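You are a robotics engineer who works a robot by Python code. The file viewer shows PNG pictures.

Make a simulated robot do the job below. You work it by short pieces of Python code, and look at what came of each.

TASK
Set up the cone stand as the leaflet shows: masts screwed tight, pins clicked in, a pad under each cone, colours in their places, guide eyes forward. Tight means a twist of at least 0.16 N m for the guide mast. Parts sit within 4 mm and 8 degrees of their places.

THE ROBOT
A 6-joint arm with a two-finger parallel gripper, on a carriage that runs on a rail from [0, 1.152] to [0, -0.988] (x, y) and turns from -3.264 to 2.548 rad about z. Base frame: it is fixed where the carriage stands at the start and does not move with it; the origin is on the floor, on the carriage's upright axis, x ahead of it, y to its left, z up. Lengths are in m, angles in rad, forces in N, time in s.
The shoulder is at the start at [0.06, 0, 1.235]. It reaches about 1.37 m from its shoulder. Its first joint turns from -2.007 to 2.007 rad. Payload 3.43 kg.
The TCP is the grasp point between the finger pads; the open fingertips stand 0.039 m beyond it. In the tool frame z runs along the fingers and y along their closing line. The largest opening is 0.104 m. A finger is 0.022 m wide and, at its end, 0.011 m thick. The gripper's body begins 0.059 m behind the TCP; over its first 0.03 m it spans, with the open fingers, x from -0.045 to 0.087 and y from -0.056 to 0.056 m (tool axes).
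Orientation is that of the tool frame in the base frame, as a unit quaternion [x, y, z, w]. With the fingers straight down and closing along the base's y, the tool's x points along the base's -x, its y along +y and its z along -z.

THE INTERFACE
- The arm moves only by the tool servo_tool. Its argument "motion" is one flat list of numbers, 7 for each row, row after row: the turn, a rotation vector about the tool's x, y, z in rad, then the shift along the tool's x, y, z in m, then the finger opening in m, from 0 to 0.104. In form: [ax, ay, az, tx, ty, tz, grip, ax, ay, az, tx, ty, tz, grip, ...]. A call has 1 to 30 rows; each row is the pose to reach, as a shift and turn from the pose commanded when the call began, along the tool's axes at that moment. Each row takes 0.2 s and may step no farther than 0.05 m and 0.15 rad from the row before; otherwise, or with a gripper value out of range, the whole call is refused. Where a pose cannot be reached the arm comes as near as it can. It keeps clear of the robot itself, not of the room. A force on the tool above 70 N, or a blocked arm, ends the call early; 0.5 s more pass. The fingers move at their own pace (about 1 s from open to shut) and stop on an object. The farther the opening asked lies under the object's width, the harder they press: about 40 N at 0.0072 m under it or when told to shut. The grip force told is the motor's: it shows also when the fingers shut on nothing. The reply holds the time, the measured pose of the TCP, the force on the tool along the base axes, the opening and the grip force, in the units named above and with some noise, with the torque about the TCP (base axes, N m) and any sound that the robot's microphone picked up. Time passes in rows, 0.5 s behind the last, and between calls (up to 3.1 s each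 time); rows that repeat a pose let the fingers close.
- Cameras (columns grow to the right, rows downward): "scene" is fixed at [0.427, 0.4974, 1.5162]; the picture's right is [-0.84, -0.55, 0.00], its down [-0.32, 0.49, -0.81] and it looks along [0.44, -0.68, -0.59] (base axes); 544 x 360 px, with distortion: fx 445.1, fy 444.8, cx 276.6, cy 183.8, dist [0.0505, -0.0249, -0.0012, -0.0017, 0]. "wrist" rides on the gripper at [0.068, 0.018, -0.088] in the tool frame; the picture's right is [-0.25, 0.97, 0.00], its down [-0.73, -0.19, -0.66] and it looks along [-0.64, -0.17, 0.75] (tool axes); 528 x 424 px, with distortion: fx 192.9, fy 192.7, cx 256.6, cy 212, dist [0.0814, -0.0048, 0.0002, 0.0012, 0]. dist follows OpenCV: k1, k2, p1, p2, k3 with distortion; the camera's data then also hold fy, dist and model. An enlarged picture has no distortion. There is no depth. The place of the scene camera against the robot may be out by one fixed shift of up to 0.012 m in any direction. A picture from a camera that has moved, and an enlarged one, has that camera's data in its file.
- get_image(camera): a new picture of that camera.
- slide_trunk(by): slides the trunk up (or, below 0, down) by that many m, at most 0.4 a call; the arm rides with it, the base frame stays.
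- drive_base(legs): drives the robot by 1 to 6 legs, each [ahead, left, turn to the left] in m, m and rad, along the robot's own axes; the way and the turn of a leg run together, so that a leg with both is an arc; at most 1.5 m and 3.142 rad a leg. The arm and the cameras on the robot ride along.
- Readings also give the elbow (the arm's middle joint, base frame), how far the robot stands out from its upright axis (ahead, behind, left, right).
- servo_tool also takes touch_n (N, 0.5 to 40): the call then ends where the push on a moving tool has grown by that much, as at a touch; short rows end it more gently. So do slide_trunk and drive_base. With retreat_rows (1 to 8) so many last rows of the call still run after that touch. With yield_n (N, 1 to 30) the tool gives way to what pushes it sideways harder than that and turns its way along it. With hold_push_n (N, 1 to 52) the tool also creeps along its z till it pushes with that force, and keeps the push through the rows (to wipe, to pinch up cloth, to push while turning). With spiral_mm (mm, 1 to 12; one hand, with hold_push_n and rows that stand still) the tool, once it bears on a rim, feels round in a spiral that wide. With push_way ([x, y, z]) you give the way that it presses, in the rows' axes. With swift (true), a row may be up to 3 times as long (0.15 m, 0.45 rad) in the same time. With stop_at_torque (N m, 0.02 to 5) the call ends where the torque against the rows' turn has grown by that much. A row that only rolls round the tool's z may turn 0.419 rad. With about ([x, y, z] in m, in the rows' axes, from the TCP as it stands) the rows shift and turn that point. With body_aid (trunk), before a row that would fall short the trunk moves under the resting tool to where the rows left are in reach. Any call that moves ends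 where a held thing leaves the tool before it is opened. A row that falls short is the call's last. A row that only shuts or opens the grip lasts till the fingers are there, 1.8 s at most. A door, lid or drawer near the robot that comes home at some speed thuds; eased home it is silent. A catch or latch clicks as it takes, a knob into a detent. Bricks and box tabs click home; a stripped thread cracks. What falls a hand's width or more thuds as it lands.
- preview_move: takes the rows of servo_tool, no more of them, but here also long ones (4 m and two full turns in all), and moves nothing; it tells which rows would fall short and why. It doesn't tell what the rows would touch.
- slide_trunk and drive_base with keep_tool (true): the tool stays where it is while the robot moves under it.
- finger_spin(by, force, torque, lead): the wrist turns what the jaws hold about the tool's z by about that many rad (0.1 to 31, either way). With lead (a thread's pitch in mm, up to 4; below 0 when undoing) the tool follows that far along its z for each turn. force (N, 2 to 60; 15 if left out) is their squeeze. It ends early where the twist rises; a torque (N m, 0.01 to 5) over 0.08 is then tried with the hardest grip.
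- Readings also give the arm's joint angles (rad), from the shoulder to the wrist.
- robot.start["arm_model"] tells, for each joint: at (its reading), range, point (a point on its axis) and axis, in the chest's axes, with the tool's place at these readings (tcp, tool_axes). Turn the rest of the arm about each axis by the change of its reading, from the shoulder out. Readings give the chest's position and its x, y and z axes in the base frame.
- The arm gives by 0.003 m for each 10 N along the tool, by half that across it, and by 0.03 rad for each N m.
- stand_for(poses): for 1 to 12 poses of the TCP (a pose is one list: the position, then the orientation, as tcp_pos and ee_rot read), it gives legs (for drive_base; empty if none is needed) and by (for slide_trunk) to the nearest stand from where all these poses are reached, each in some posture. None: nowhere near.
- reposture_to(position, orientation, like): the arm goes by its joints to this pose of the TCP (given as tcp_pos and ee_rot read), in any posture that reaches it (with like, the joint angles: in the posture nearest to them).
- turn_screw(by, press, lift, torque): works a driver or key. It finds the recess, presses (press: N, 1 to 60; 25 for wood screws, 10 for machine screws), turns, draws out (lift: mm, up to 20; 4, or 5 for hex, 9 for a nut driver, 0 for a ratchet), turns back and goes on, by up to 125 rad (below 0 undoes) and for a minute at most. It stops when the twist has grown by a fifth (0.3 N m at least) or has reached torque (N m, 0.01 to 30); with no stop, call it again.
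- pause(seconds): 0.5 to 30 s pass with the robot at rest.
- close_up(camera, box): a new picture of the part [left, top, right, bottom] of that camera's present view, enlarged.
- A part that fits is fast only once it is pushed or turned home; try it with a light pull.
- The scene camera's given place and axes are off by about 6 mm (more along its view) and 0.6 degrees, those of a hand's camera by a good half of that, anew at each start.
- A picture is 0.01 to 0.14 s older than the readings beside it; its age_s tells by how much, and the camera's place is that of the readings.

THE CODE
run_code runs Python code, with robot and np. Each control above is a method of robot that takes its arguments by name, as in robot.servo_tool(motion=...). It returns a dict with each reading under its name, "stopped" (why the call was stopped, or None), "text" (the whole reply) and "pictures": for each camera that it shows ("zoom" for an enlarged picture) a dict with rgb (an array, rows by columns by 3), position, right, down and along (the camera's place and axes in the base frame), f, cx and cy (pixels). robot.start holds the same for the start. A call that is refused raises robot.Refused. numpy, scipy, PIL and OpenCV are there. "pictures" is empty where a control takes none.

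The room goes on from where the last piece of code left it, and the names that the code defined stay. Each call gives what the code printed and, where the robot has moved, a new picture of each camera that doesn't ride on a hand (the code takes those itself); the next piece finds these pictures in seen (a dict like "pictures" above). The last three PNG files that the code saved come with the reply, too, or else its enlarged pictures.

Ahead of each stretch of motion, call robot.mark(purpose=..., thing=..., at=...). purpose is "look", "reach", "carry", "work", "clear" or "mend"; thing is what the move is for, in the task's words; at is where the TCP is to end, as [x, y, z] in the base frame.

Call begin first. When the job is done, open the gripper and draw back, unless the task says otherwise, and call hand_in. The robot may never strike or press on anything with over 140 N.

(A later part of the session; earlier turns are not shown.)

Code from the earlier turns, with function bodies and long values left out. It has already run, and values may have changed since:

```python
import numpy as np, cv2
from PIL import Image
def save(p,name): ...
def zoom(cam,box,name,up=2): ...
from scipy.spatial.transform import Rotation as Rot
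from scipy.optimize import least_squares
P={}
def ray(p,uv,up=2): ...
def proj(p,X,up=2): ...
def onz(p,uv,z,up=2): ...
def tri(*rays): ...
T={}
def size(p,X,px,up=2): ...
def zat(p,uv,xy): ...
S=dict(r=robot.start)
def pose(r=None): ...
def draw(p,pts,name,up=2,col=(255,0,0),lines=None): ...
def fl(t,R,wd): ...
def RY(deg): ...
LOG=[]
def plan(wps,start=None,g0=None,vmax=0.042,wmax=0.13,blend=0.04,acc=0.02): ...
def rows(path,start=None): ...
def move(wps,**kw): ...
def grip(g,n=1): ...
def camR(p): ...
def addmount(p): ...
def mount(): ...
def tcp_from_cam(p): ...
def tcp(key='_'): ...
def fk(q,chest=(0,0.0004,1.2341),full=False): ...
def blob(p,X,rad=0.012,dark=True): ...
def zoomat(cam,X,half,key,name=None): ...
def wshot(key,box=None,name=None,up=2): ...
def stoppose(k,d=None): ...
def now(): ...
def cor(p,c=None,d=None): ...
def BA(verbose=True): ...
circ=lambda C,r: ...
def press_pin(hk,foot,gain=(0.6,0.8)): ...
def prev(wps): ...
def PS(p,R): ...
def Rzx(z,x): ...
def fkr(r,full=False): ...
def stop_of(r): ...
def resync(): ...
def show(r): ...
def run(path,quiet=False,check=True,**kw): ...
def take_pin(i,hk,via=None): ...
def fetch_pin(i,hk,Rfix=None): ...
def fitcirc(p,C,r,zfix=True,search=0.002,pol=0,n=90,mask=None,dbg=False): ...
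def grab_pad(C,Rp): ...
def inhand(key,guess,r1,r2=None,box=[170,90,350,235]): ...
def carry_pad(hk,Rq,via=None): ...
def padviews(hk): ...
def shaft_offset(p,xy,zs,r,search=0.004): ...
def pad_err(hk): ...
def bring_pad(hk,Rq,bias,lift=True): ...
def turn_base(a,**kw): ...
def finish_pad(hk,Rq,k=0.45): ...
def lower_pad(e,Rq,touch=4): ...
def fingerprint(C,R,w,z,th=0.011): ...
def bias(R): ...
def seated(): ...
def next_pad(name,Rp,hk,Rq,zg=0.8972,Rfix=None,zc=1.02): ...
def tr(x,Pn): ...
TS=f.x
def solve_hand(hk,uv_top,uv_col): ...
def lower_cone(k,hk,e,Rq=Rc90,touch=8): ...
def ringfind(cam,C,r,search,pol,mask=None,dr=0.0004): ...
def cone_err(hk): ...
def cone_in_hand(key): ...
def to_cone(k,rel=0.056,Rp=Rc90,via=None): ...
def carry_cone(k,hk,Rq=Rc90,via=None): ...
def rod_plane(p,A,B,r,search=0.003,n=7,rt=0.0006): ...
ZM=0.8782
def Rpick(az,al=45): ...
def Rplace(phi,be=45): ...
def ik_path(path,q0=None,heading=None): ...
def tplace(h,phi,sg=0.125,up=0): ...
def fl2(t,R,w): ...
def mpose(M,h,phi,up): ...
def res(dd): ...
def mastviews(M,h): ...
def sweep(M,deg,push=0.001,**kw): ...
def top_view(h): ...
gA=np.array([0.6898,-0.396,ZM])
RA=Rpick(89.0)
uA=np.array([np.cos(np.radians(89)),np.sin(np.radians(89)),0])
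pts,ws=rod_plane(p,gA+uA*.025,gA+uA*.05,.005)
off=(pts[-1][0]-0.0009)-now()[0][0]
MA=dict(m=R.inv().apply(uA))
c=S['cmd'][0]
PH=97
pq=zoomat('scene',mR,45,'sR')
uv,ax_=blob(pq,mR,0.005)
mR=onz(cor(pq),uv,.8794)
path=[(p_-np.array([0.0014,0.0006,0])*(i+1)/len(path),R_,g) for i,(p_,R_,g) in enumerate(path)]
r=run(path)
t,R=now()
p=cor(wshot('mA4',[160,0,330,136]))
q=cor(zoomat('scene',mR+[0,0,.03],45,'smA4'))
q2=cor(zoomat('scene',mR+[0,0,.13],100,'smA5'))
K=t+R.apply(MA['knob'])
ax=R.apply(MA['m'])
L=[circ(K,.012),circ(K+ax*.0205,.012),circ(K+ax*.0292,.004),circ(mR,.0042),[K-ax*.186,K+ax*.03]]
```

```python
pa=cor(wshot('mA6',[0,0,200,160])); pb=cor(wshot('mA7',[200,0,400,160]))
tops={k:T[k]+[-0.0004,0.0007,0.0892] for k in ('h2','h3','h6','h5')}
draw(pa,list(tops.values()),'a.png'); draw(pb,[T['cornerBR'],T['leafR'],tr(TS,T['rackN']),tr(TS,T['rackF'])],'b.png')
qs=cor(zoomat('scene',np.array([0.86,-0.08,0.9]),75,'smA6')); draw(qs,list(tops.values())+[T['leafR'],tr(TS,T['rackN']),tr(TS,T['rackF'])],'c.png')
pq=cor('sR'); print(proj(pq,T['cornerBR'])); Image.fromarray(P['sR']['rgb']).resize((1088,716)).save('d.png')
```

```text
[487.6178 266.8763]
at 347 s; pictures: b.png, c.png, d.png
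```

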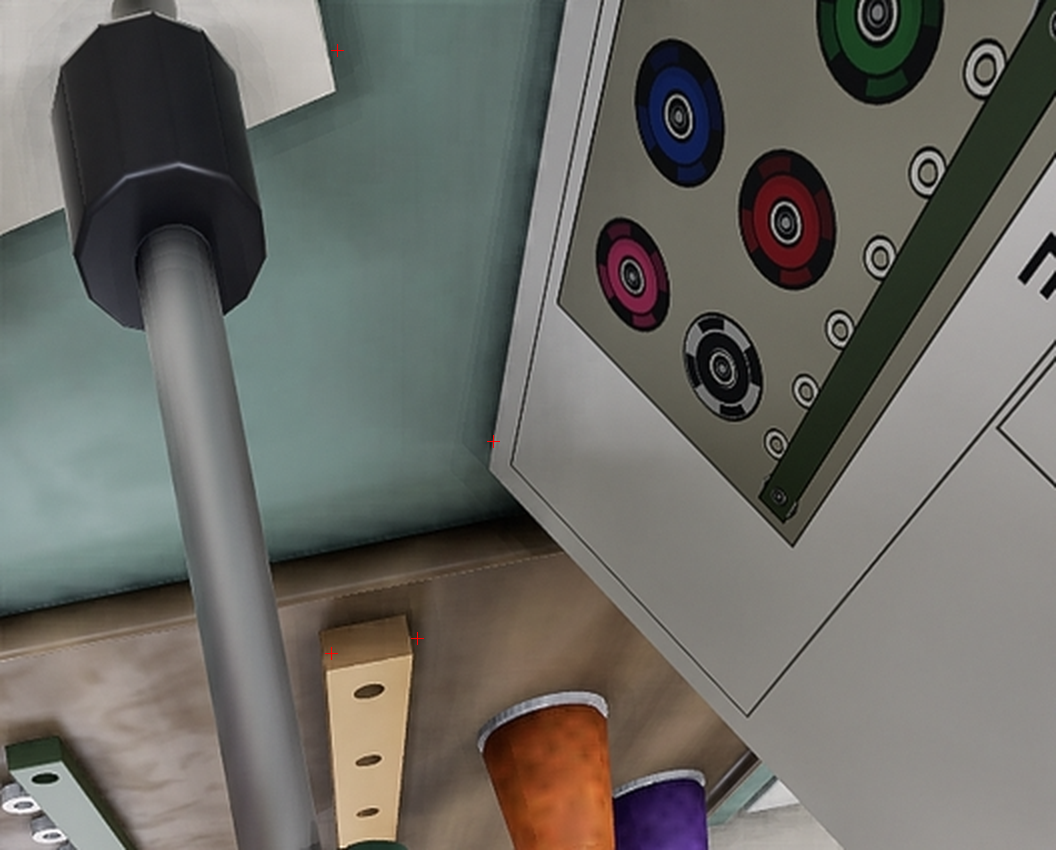

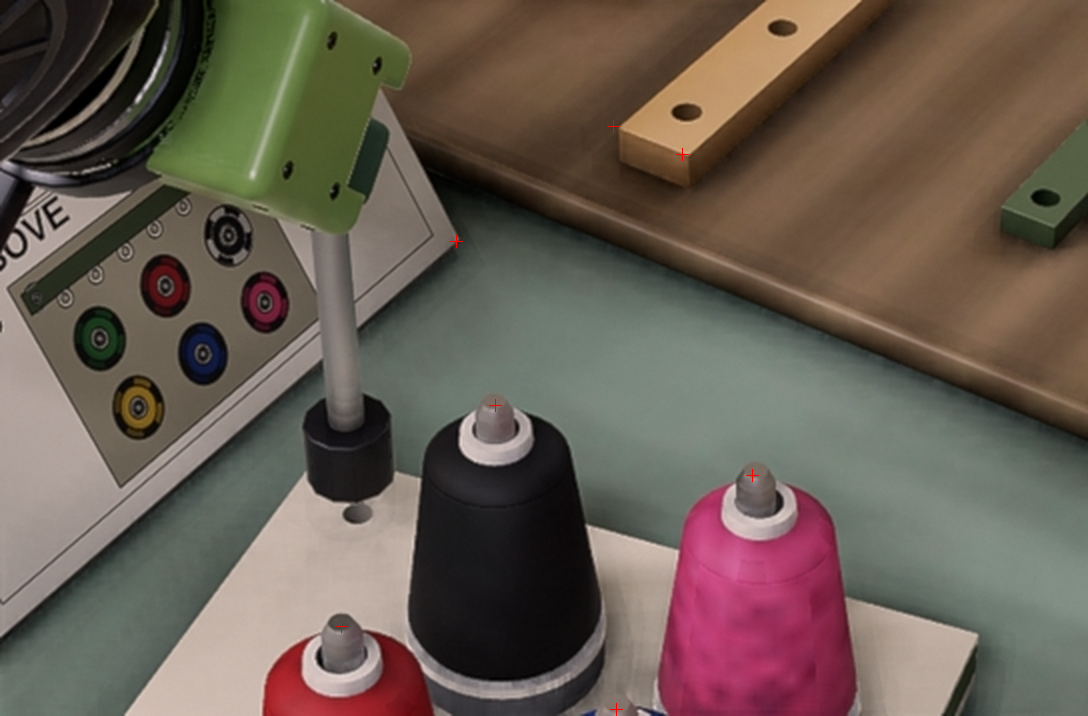

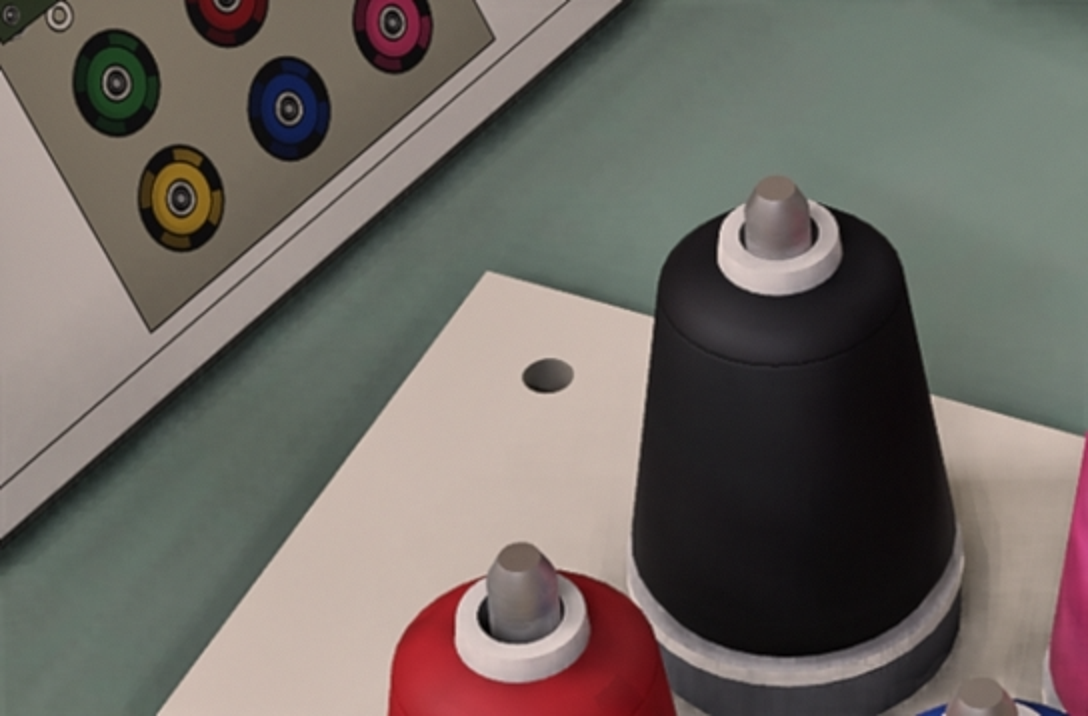

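View /workdir/runs/start0/a.png

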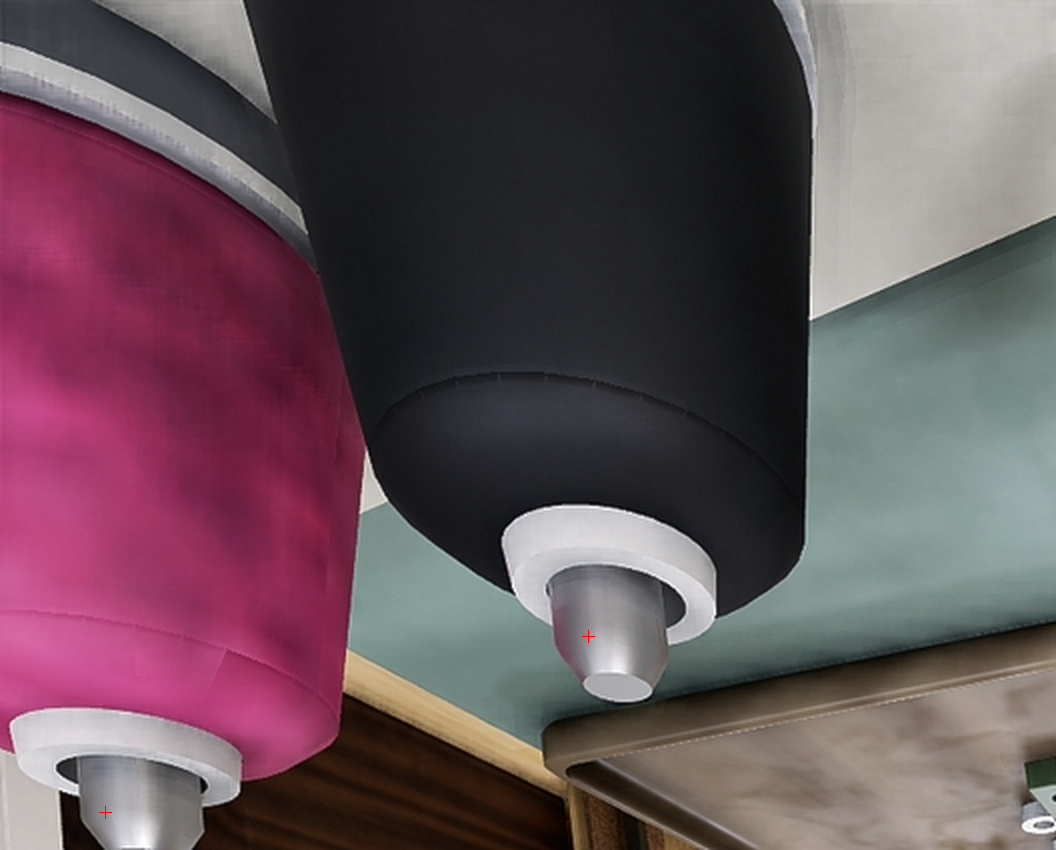

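```python
LM=[(onz(pq,(487,271),.8794),'mA7',(334,92),7),(T['leafR'],'mA7',(490,470),6),(onz(qs,(620,127),.8772),'mA7',(412,655),4),(onz(qs,(690,153),.8772),'mA7',(326,669),4),
    (zat(pq,(776,187),T['h3'][:2]+[-0.0003,0.0009]),'mA6',(618,686),8),(onz(qs,(1045,197),.8733),'mA7',(45,778),4)]
print([l[0] for l in LM])
st=stop_of(S['r'])
def mast_pts(x):
    t,R=stoppose(st,x[:6]); m=Rot.from_rotvec([0,x[6],0]).apply(MA['m']); g=MA['knob']-MA['m']*0.093+[x[7],x[8],x[9]]
    kn=g+m*0.093; return t+R.apply(kn),R.apply(m)
def res(x):
    out=[]
    for X,k,uv,sg in LM: out+=list((proj(cor(k,d=x[:6]),X)-uv)/(sg*0.5))
    K,a=mast_pts(x)
    out+=list((proj(cor('mA4',d=x[:6]),K)-(440,288))/2.5)+list((proj(q,K)-(542,341))/2)+list((proj(q2,K-a*.1872)-(524,135))/1.5)
    out+=list(x[:3]/.005)+list(x[3:6]/.004)+[x[6]/.005]+list(x[7:10]/[.001,.0003,.001]); return np.array(out)
f=least_squares(res,np.zeros(10),x_scale=1e-3); x=f.x; print(np.degrees(x[:3]),x[3:6]*1e3,np.degrees(x[6]),x[7:]*1e3); print(np.round(f.fun,1))
K,a=mast_pts(x); stud=K+a*.0292; print('stud',stud,'hole-stud mm',(mR-stud)*1e3,'axis',a)
J=f.jac; Cv=np.linalg.inv(J.T@J); G=np.array([(lambda y:(mast_pts(y)[0]+mast_pts(y)[1]*.0292-stud)/1e-6)(x+1e-6*e) for e in np.eye(10)]).T; print('sd mm',np.sqrt(np.diag(G@Cv@G.T))*1e3)
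```

```text
[array([ 0.9075, -0.0332,  0.8794]), array([ 0.9479, -0.1527,  0.8612]), array([ 0.9261, -0.2158,  0.8772]), array([ 0.8986, -0.2162,  0.8772]), array([0.8139, 0.0049, 0.9701]), array([ 0.7917, -0.2628,  0.8733])]
[ 0.1018 -0.0173  0.1515] [ 0.0815  3.6321 -2.2398] -0.23146395904779316 [0.3984 0.0698 1.2226]
[ 0.4 -1.2  0.6 -2.8 -0.6 -0.   0.1  1.7 -0.2  0.3 -0.2  0.3 -0.2  0.9 -0.5  1.7 -0.4 -1.   0.4 -0.1  0.5  0.   0.9 -0.6 -0.8  0.4  0.2  1.2]
stud [ 0.8799 -0.0138  0.8885] hole-stud mm [ 2.454  -3.9588 -9.0774] axis [-0.003  -0.0005 -1.    ]
sd mm [0.3491 0.5175 0.4913]
at 347 s; pictures: none, as the robot has not moved
```

```python
c=S['cmd'][0]+np.r_[(mR-stud)[:2]+0.2*(now()[0]-S['cmd'][0])[:2],0]; Rm=S['cmd'][1]; z0=now()[0][2]; gap=stud[2]-mR[2]
robot.mark(purpose='carry',thing='mast',at=[float(c[0]),float(c[1]),float(c[2]-gap-0.006)])
r=run([(c-[0,0,.002],Rm,0),(c-[0,0,.005],Rm,0)]+[(c-[0,0,z],Rm,0) for z in np.arange(0.008,0.024,0.002)],touch_n=4)
print('stud depth mm',(z0-now()[0][2]-gap)*1e3)
p,q=mastviews(MA,mR)
```

```text
t 349.0 fk [ 0.8819 -0.0082  1.0147] rot [-32.26 -36.32 -78.35] F [0.0, -0.2, -0.4] T [-0.02, -0.04, 0.01] w 0.01 40.3 stop: stopped in row 7: the force on the tool changed by as much as was aske
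   fk-cmd mm [ 0.  -0.1 -0.1]
stud depth mm 1.5566442404497671
at 349 s; pictures: scene, a.png, b.png
```

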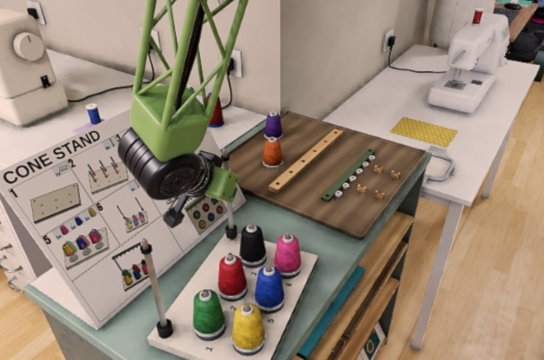

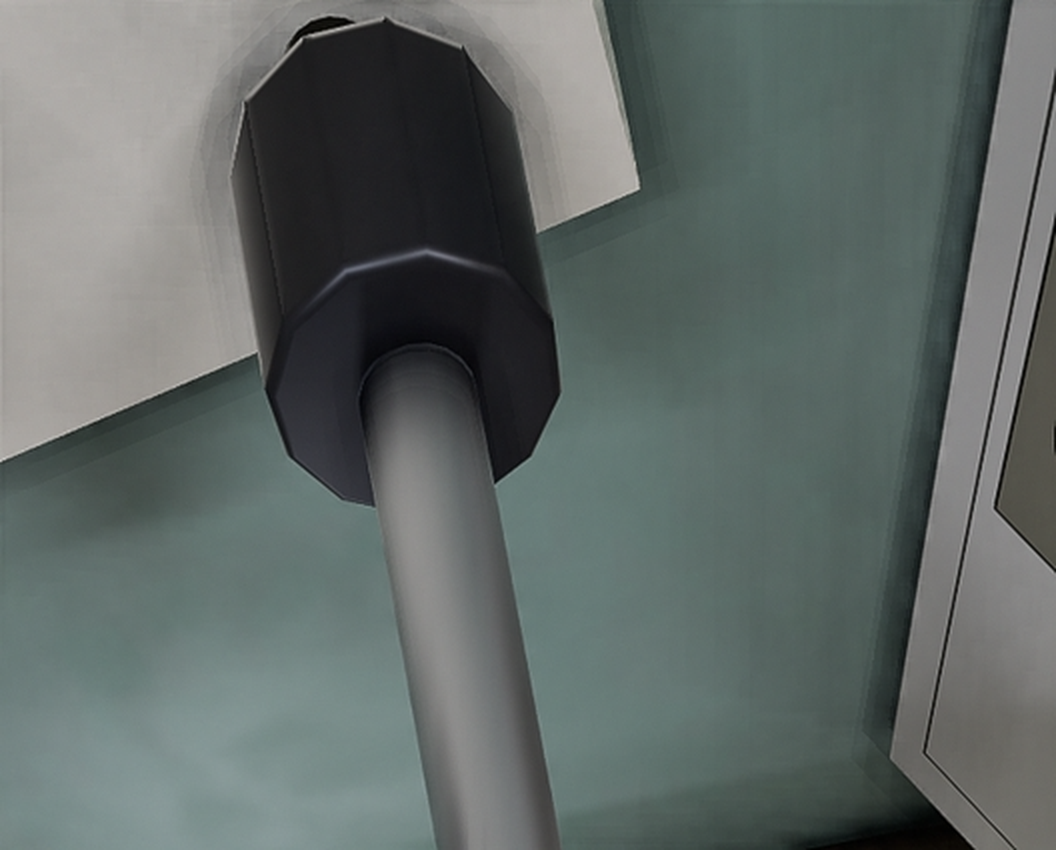

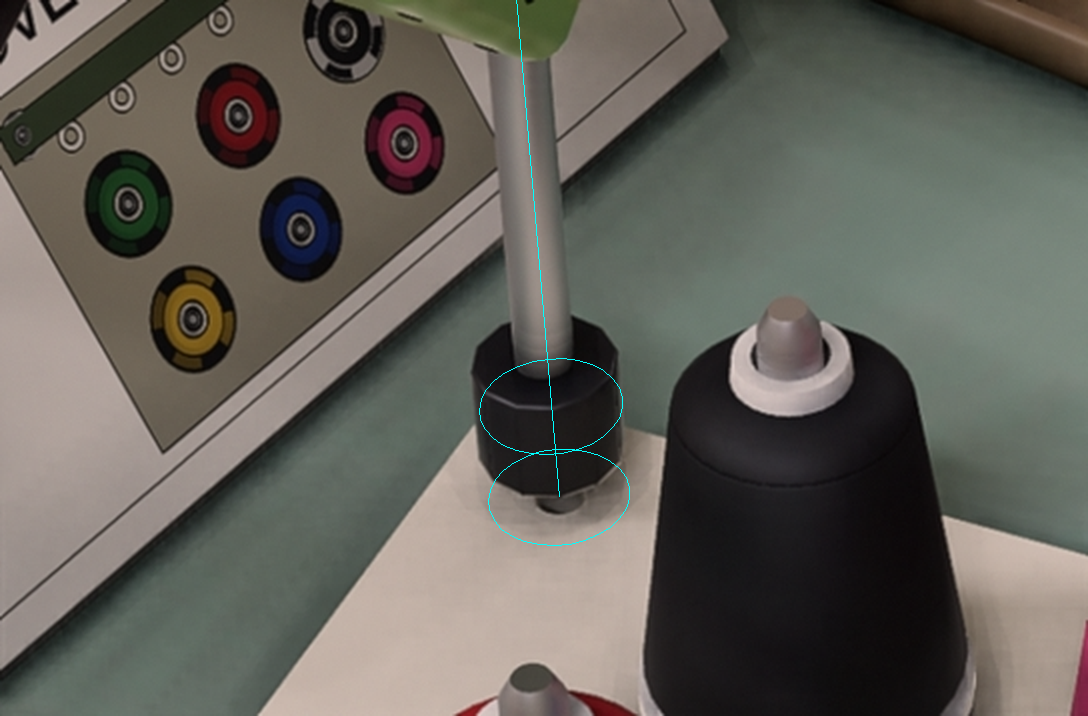

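```python
for dz in (0,-0.001):
    X=onz(q,(545,361),.8794+.0292+dz); print('scene: hole-stud mm',(mR-(X+a*.0292))[:2]*1e3)
t,R=now(); Kw=t+R.apply(MA['knob']+x[7:10]); o,d=ray(p,(413,379)); Kw=o+d*((Kw-o)@d); sw=Kw+a*.0292
pts=np.array([onz(p,uv,sw[2])[:2] for uv in [(289,42),(298,27),(315,18),(335,16),(353,20)]])
fc=least_squares(lambda c:np.linalg.norm(pts-c,axis=1)-.0043,sw[:2]+[0,-.001]); print('wrist: hole-stud mm',(fc.x-sw[:2])*1e3,fc.fun)
cw=onz(p,(640,189),sw[2]); print('wrist by corner',((cw-LM[0][0]+mR)-sw)[:2]*1e3)
pz=zoomat('scene',mR+[0,0,.005],20,'_z','b.png')
```

```text
scene: hole-stud mm [-1.2959  0.9771]
scene: hole-stud mm [-2.05    1.8411]
wrist: hole-stud mm [-1.9606 -0.1771] [-0.0001  0.0001 -0.     -0.0001  0.    ]
wrist by corner [-1.5438 -0.4791]
at 349 s; pictures: b.png
```

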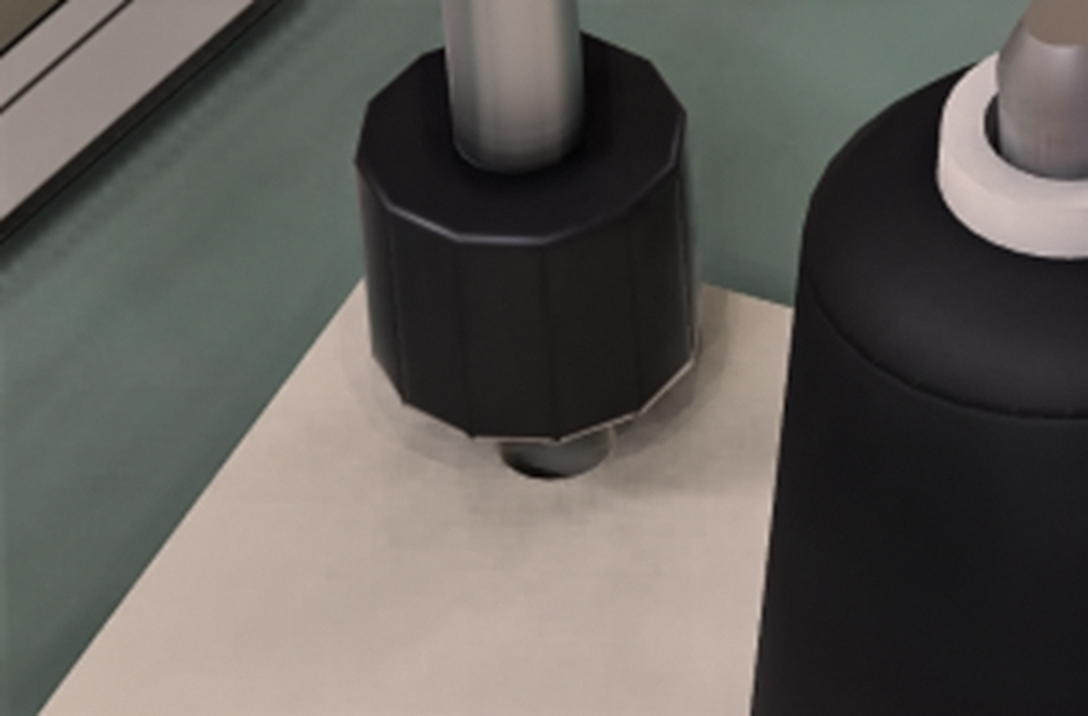

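```python
S['cmd']=(now()[0],Rm); c=S['cmd'][0]+[-0.0017,0.0006,0]; z0=now()[0][2]
r=run([(c+[0,0,.001],Rm,0),(c+[0,0,.0005],Rm,0)]+[(c-[0,0,z],Rm,0) for z in np.arange(0.001,0.013,0.002)],touch_n=4)
print('went down mm',(z0-now()[0][2])*1e3)
p,q=mastviews(MA,mR)
```

```text
t 350.8 fk [ 0.88   -0.0069  1.0098] rot [-32.17 -36.37 -78.3 ] F [0.2, 0.2, -0.6] T [0.01, -0.03, 0.02] w 0.01 40.1 stop: stopped in row 7: the force on the tool changed by as much as was aske
   fk-cmd mm [ 0.  -0.  -0.1]
went down mm 4.888801736466553
at 351 s; pictures: scene, a.png, b.png
```

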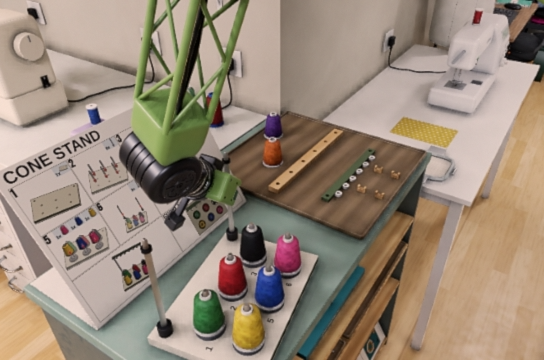

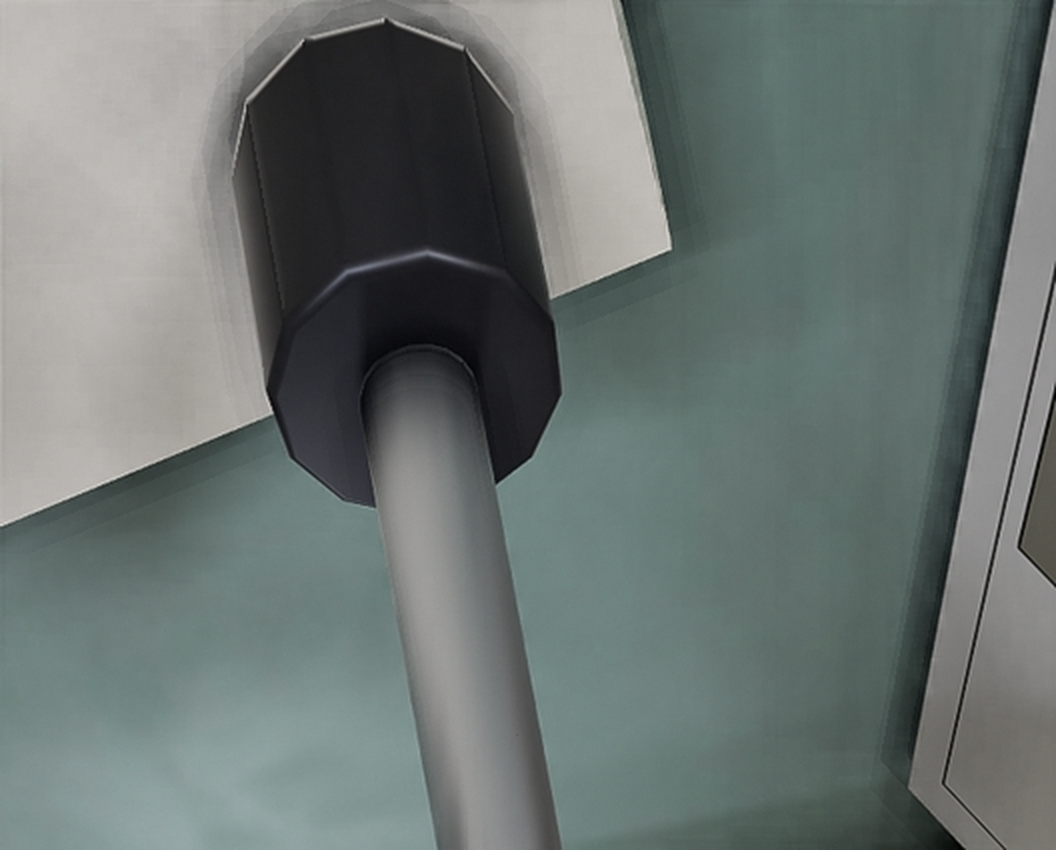

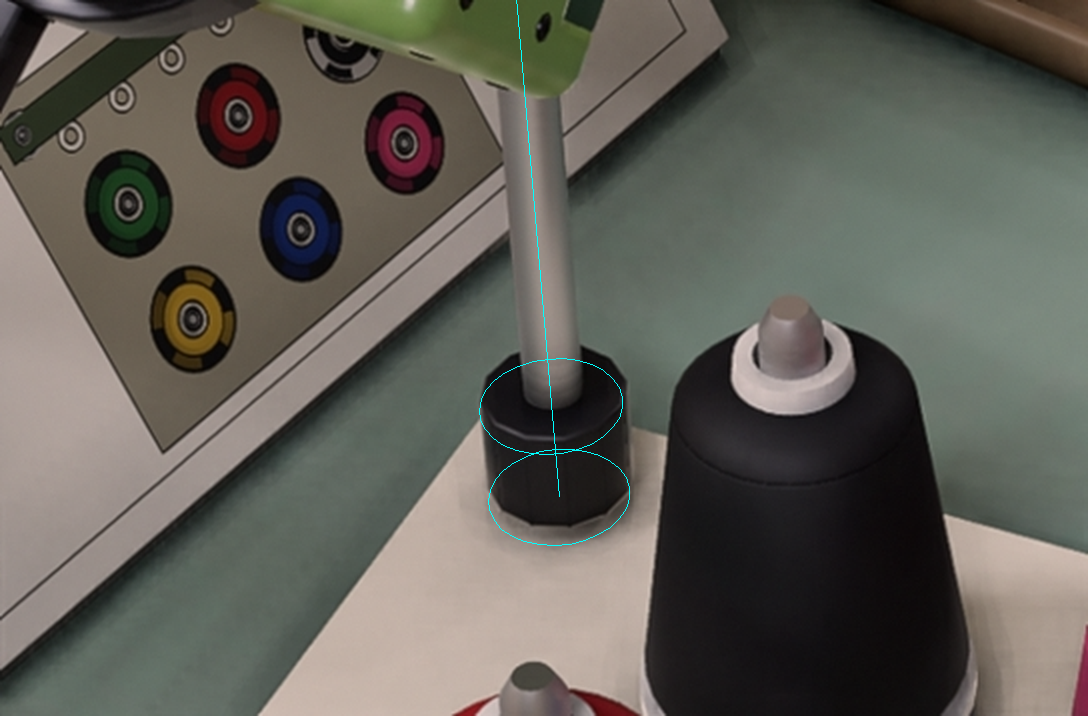

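```python
S['cmd']=(now()[0],Rm)
def sweep(M,deg,push=0.001,**kw):
    c,Rm=S['cmd']; A=c+Rm.apply(M['knob']-M['m']*0.093+[0.001,0,0]); n=int(np.ceil(abs(deg)/4.5))+1
    fr=(1-np.cos(np.linspace(0,np.pi,n+1)[1:]))/2*0.5+np.linspace(0,1,n+1)[1:]*0.5; path=[]
    for f_ in fr:
        Z=Rot.from_euler('z',deg*f_,degrees=True); path.append((A+Z.apply(c-A)-[0,0,push*min(1,f_*4)],Z*Rm,0))
    robot.mark(purpose='work',thing='mast',at=[float(a) for a in path[-1][0]])
    return run(path,**kw)
r=sweep(MA,-27,push=0.0008,touch_n=10)
if r['stopped']: S['cmd']=now()
z0=now()[0][2]; c,Rm=S['cmd']
r=run([(np.r_[c[:2],z0+0.0027],Rm,0)]*2); print('rose',(now()[0][2]-z0)*1e3)
p,q=mastviews(MA,mR)
```

```text
t 352.7 fk [ 0.8851 -0.0089  1.0106] rot [ -42.59  -29.68 -103.48] F [-0.5, -1.4, 0.2] T [0.37, -0.13, 0.03] w 0.01 39.9 stop: 
   fk-cmd mm [-0.3 -1.2  1.6]
t 353.2 fk [ 0.8853 -0.0089  1.0107] rot [ -42.48  -29.65 -103.48] F [-0.6, 1.6, -12.0] T [0.33, -0.14, 0.03] w 0.01 39.4 stop: 
   fk-cmd mm [-0.1 -1.2 -2.6]
rose 0.13088860086929444
at 353 s; pictures: scene, a.png, b.png
```

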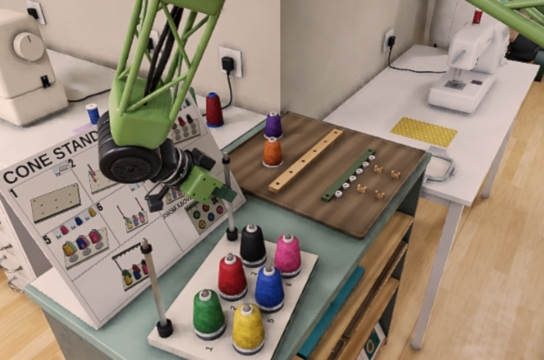

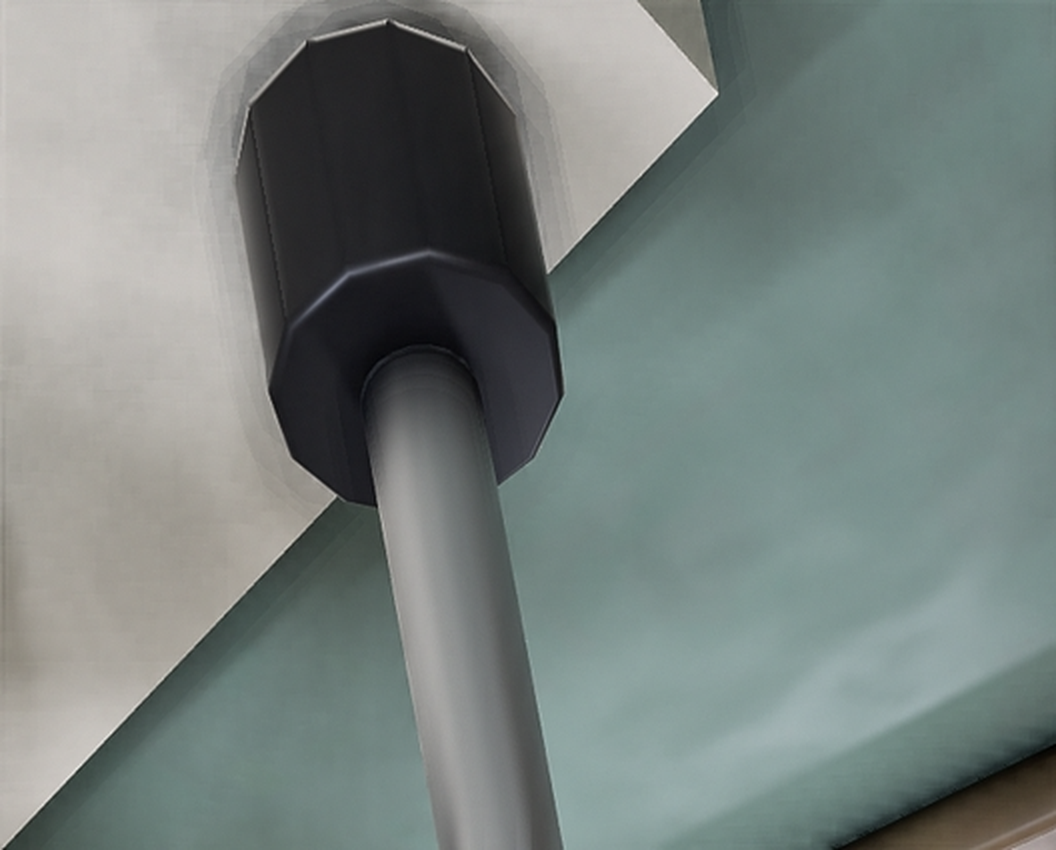

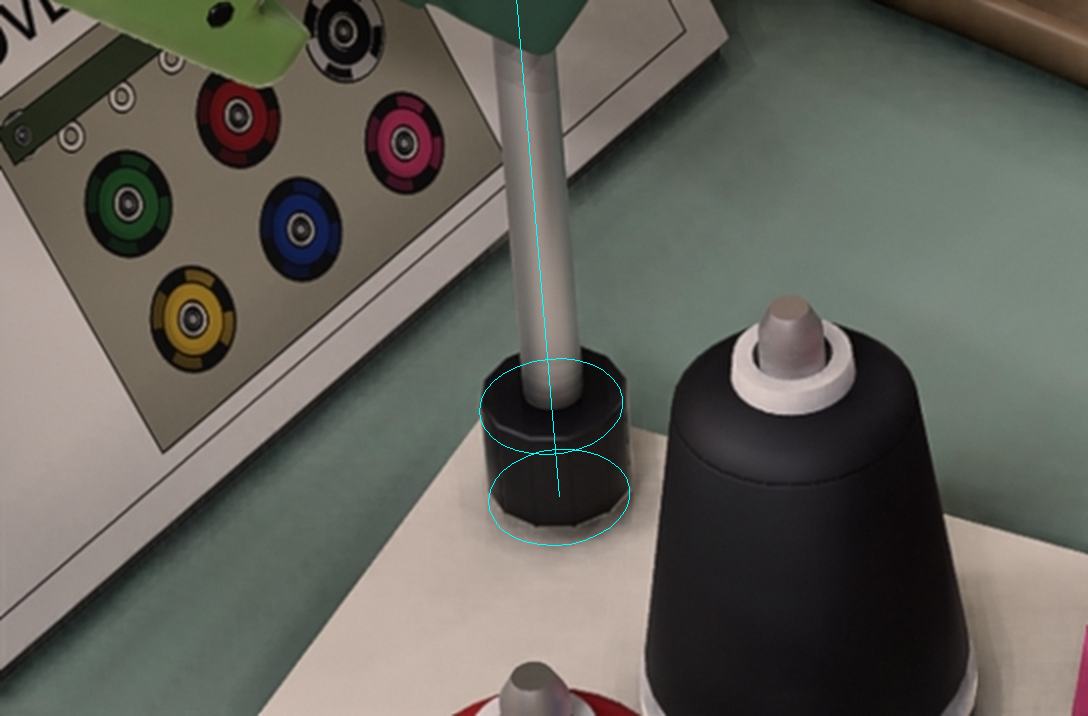

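```python
c,Rm=S['cmd']; mR2=mR+[-0.0003,-0.0003,0]
robot.mark(purpose='reach',thing='mast',at=[float(mR[0]),float(mR[1]),1.078])
run([(c-[0,0,.0035],Rm,0.032)])
S['cmd']=now(); t,R=now(); a_=-R.apply([0,0,1]); PHI=np.degrees(np.arctan2(a_[1],a_[0])); print(PHI)
Ru=RY(-45); top=mR2+[-0.0010,-0.0012,0]; u=np.array([np.cos(np.radians(PHI)),np.sin(np.radians(PHI)),0])
path=plan([(top+[0,0,0.178]+u*0.008,Rplace(PHI+12,27),0.034),(top+[0,0,0.198],Ru,0.028)],acc=0.012,blend=0.02); print(np.round(ik_path(path),2))
r=run(path)
p,q=top_view(mR2)
pk=cor(zoomat('wrist',mR2+[0,0,.023],44,'tk')); t,R=now()
draw(pk,[],'c.png',lines=[circ(np.r_[t[:2],mR2[2]+.0245],.012),[np.r_[t[:2],mR2[2]],np.r_[t[:2],1.0]]])
```

```text
t 354.1 fk [ 0.8851 -0.0091  1.0114] rot [ -42.46  -29.7  -103.45] F [0.4, 0.4, -0.6] T [0.01, 0.0, -0.02] w 0.0316 0.1 stop: 
   fk-cmd mm [-0.3 -1.4  1.7]
70.07860066315571
[[-0.31  1.03  0.    1.6  -0.75  1.07  2.61]
 [-0.3   1.    0.    1.63 -0.75  0.99  2.56]
 [-0.28  0.95  0.    1.67 -0.72  0.88  2.48]
 [-0.26  0.91  0.    1.71 -0.68  0.77  2.37]
 [-0.25  0.89  0.    1.73 -0.65  0.71  2.23]
 [-0.24  0.88  0.    1.75 -0.61  0.65  2.07]
 [-0.22  0.86  0.    1.76 -0.55  0.59  1.89]
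 [-0.21  0.85  0.    1.77 -0.46  0.55  1.69]
 [-0.19  0.85  0.    1.77 -0.36  0.53  1.46]
 [-0.17  0.84  0.    1.77 -0.23  0.51  1.23]
 [-0.16  0.84  0.    1.77 -0.12  0.52  1.  ]
 [-0.14  0.84  0.    1.76 -0.04  0.53  0.84]
 [-0.14  0.84  0.    1.76  0.    0.54  0.77]]
t 357.3 fk [ 0.8816 -0.0192  1.0763] rot [ -0.16   0.15 -45.02] F [0.0, -1.1, 0.0] T [-0.01, -0.01, -0.04] w 0.0276 0.0 stop: 
   fk-cmd mm [ 0.5  0.  -1.1]
at 357 s; pictures: scene, a.png, b.png, c.png
```

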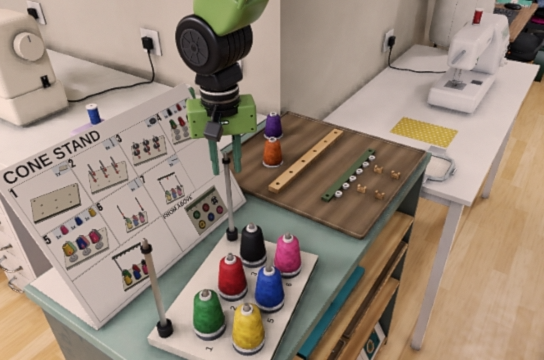

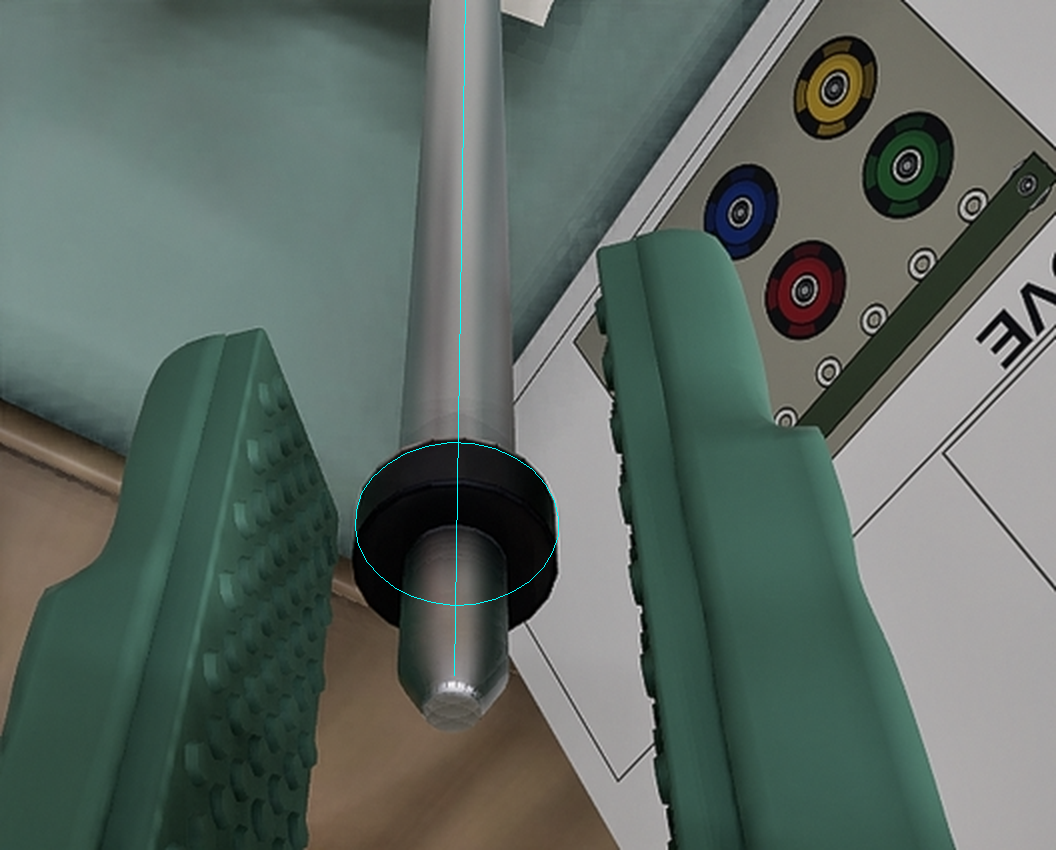

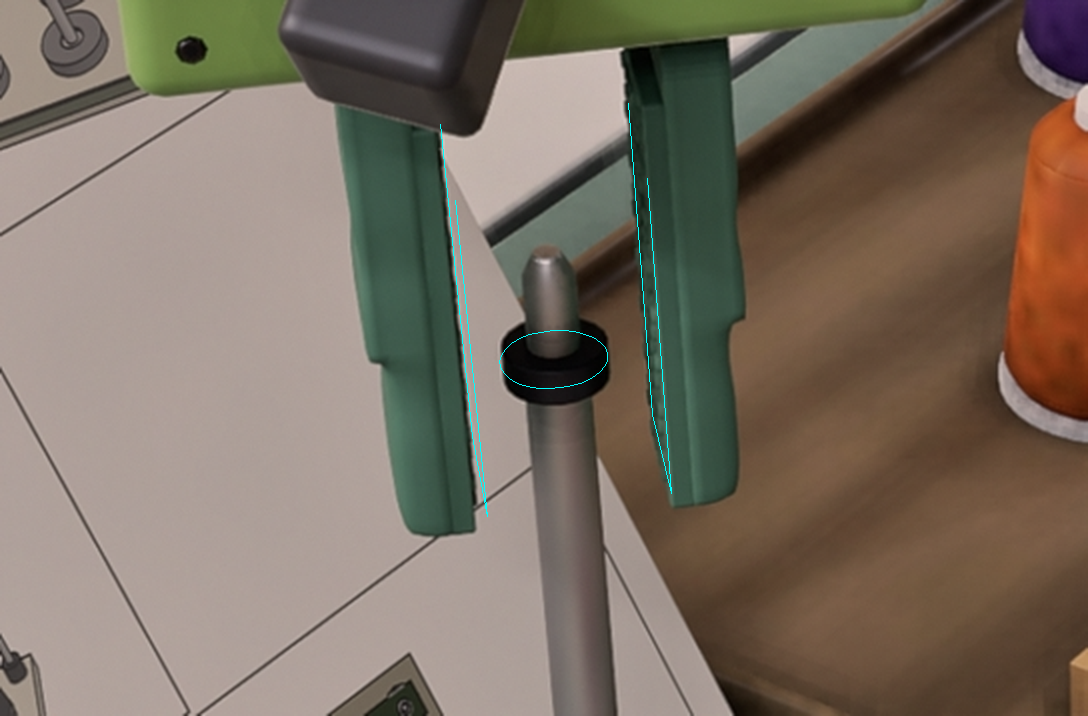

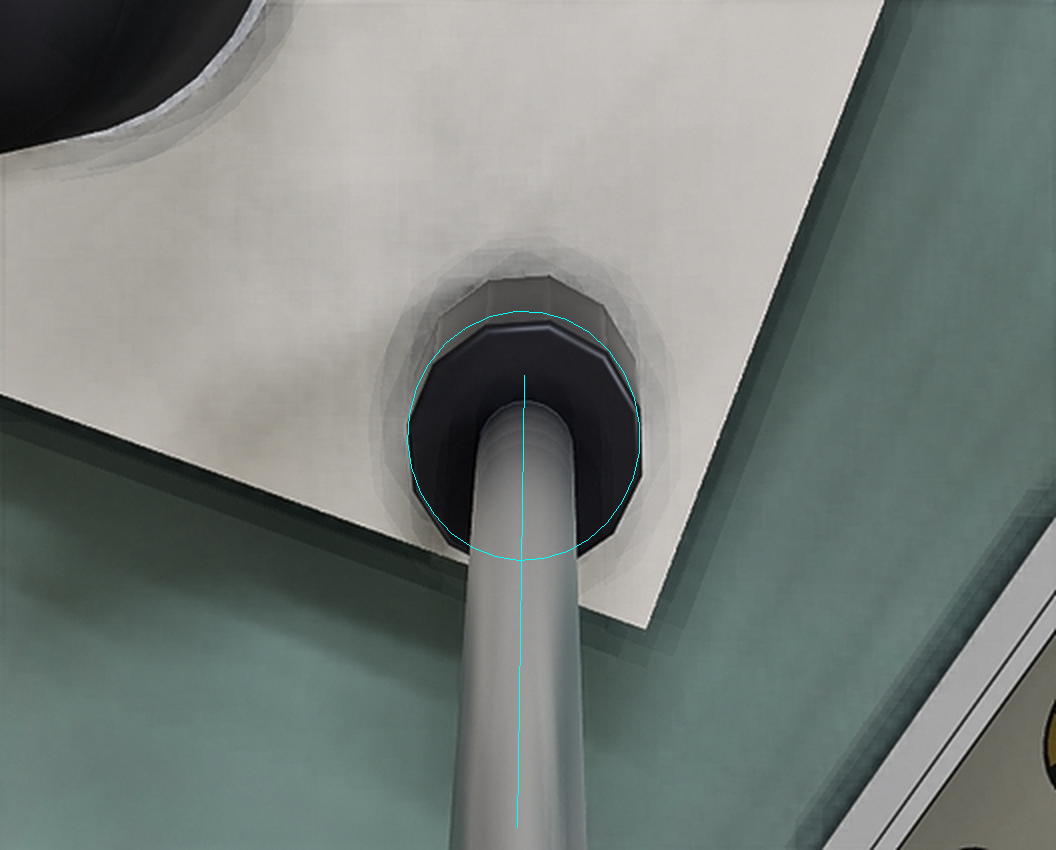

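```python
robot.mark(purpose='work',thing='mast',at=[float(a) for a in now()[0]-[0,0,.0035]])
r=robot.finger_spin(by=25,force=15,torque=0.24,lead=1.25); S['r']=r; LOG.append(r); print(r['text']); S['cmd']=now(); S['grip']=r['width']
q=cor(zoomat('scene',mR2+[0,0,.03],45,'ms')); draw(q,[],'b.png',lines=[circ(mR2+[0,0,.020],.012),circ(mR2,.012)])
wshot('tw',[195,130,335,242],'a.png')
P['s_bar']=zoom('scene',[310,140,400,210],'c.png')
```

```text
t: 425.2
tcp_pos: [0.8804, -0.0188, 1.0691]
ee_rot: [-0.262, 0.965, -0.008, 0.001]
contact_force: [0.2, 0.9, -0.1]
mean force: [0.15, 0.09, -0.03]
wrist_torque: [0.0, 0.04, 0.02]
width: 0.0236
finger_force: 0.1
joint angles: [-0.143, 0.846, 0.0, 1.763, -0.026, 0.527, -0.515]
elbow: [0.6065, -0.0139, 1.6565]
trunk travel left (down, up): [-0.85, 0.14]
robot x, y, heading: [0.0001, -0.0028, -0.153]
stands out: [0.938, 0.342, 1.387, 1.224]
chest position: [0.0007, -0.0006, 1.2352]
chest axes: [[0.9886, -0.1507, 0.0], [0.1507, 0.9886, 0.0], [0.0, 0.0, 1.0]]
fingers rolled: 18.413
strokes: 9
stopped: the twist at the wrist rose to the torque asked for
at 425 s; pictures: scene, b.png, a.png, c.png
```

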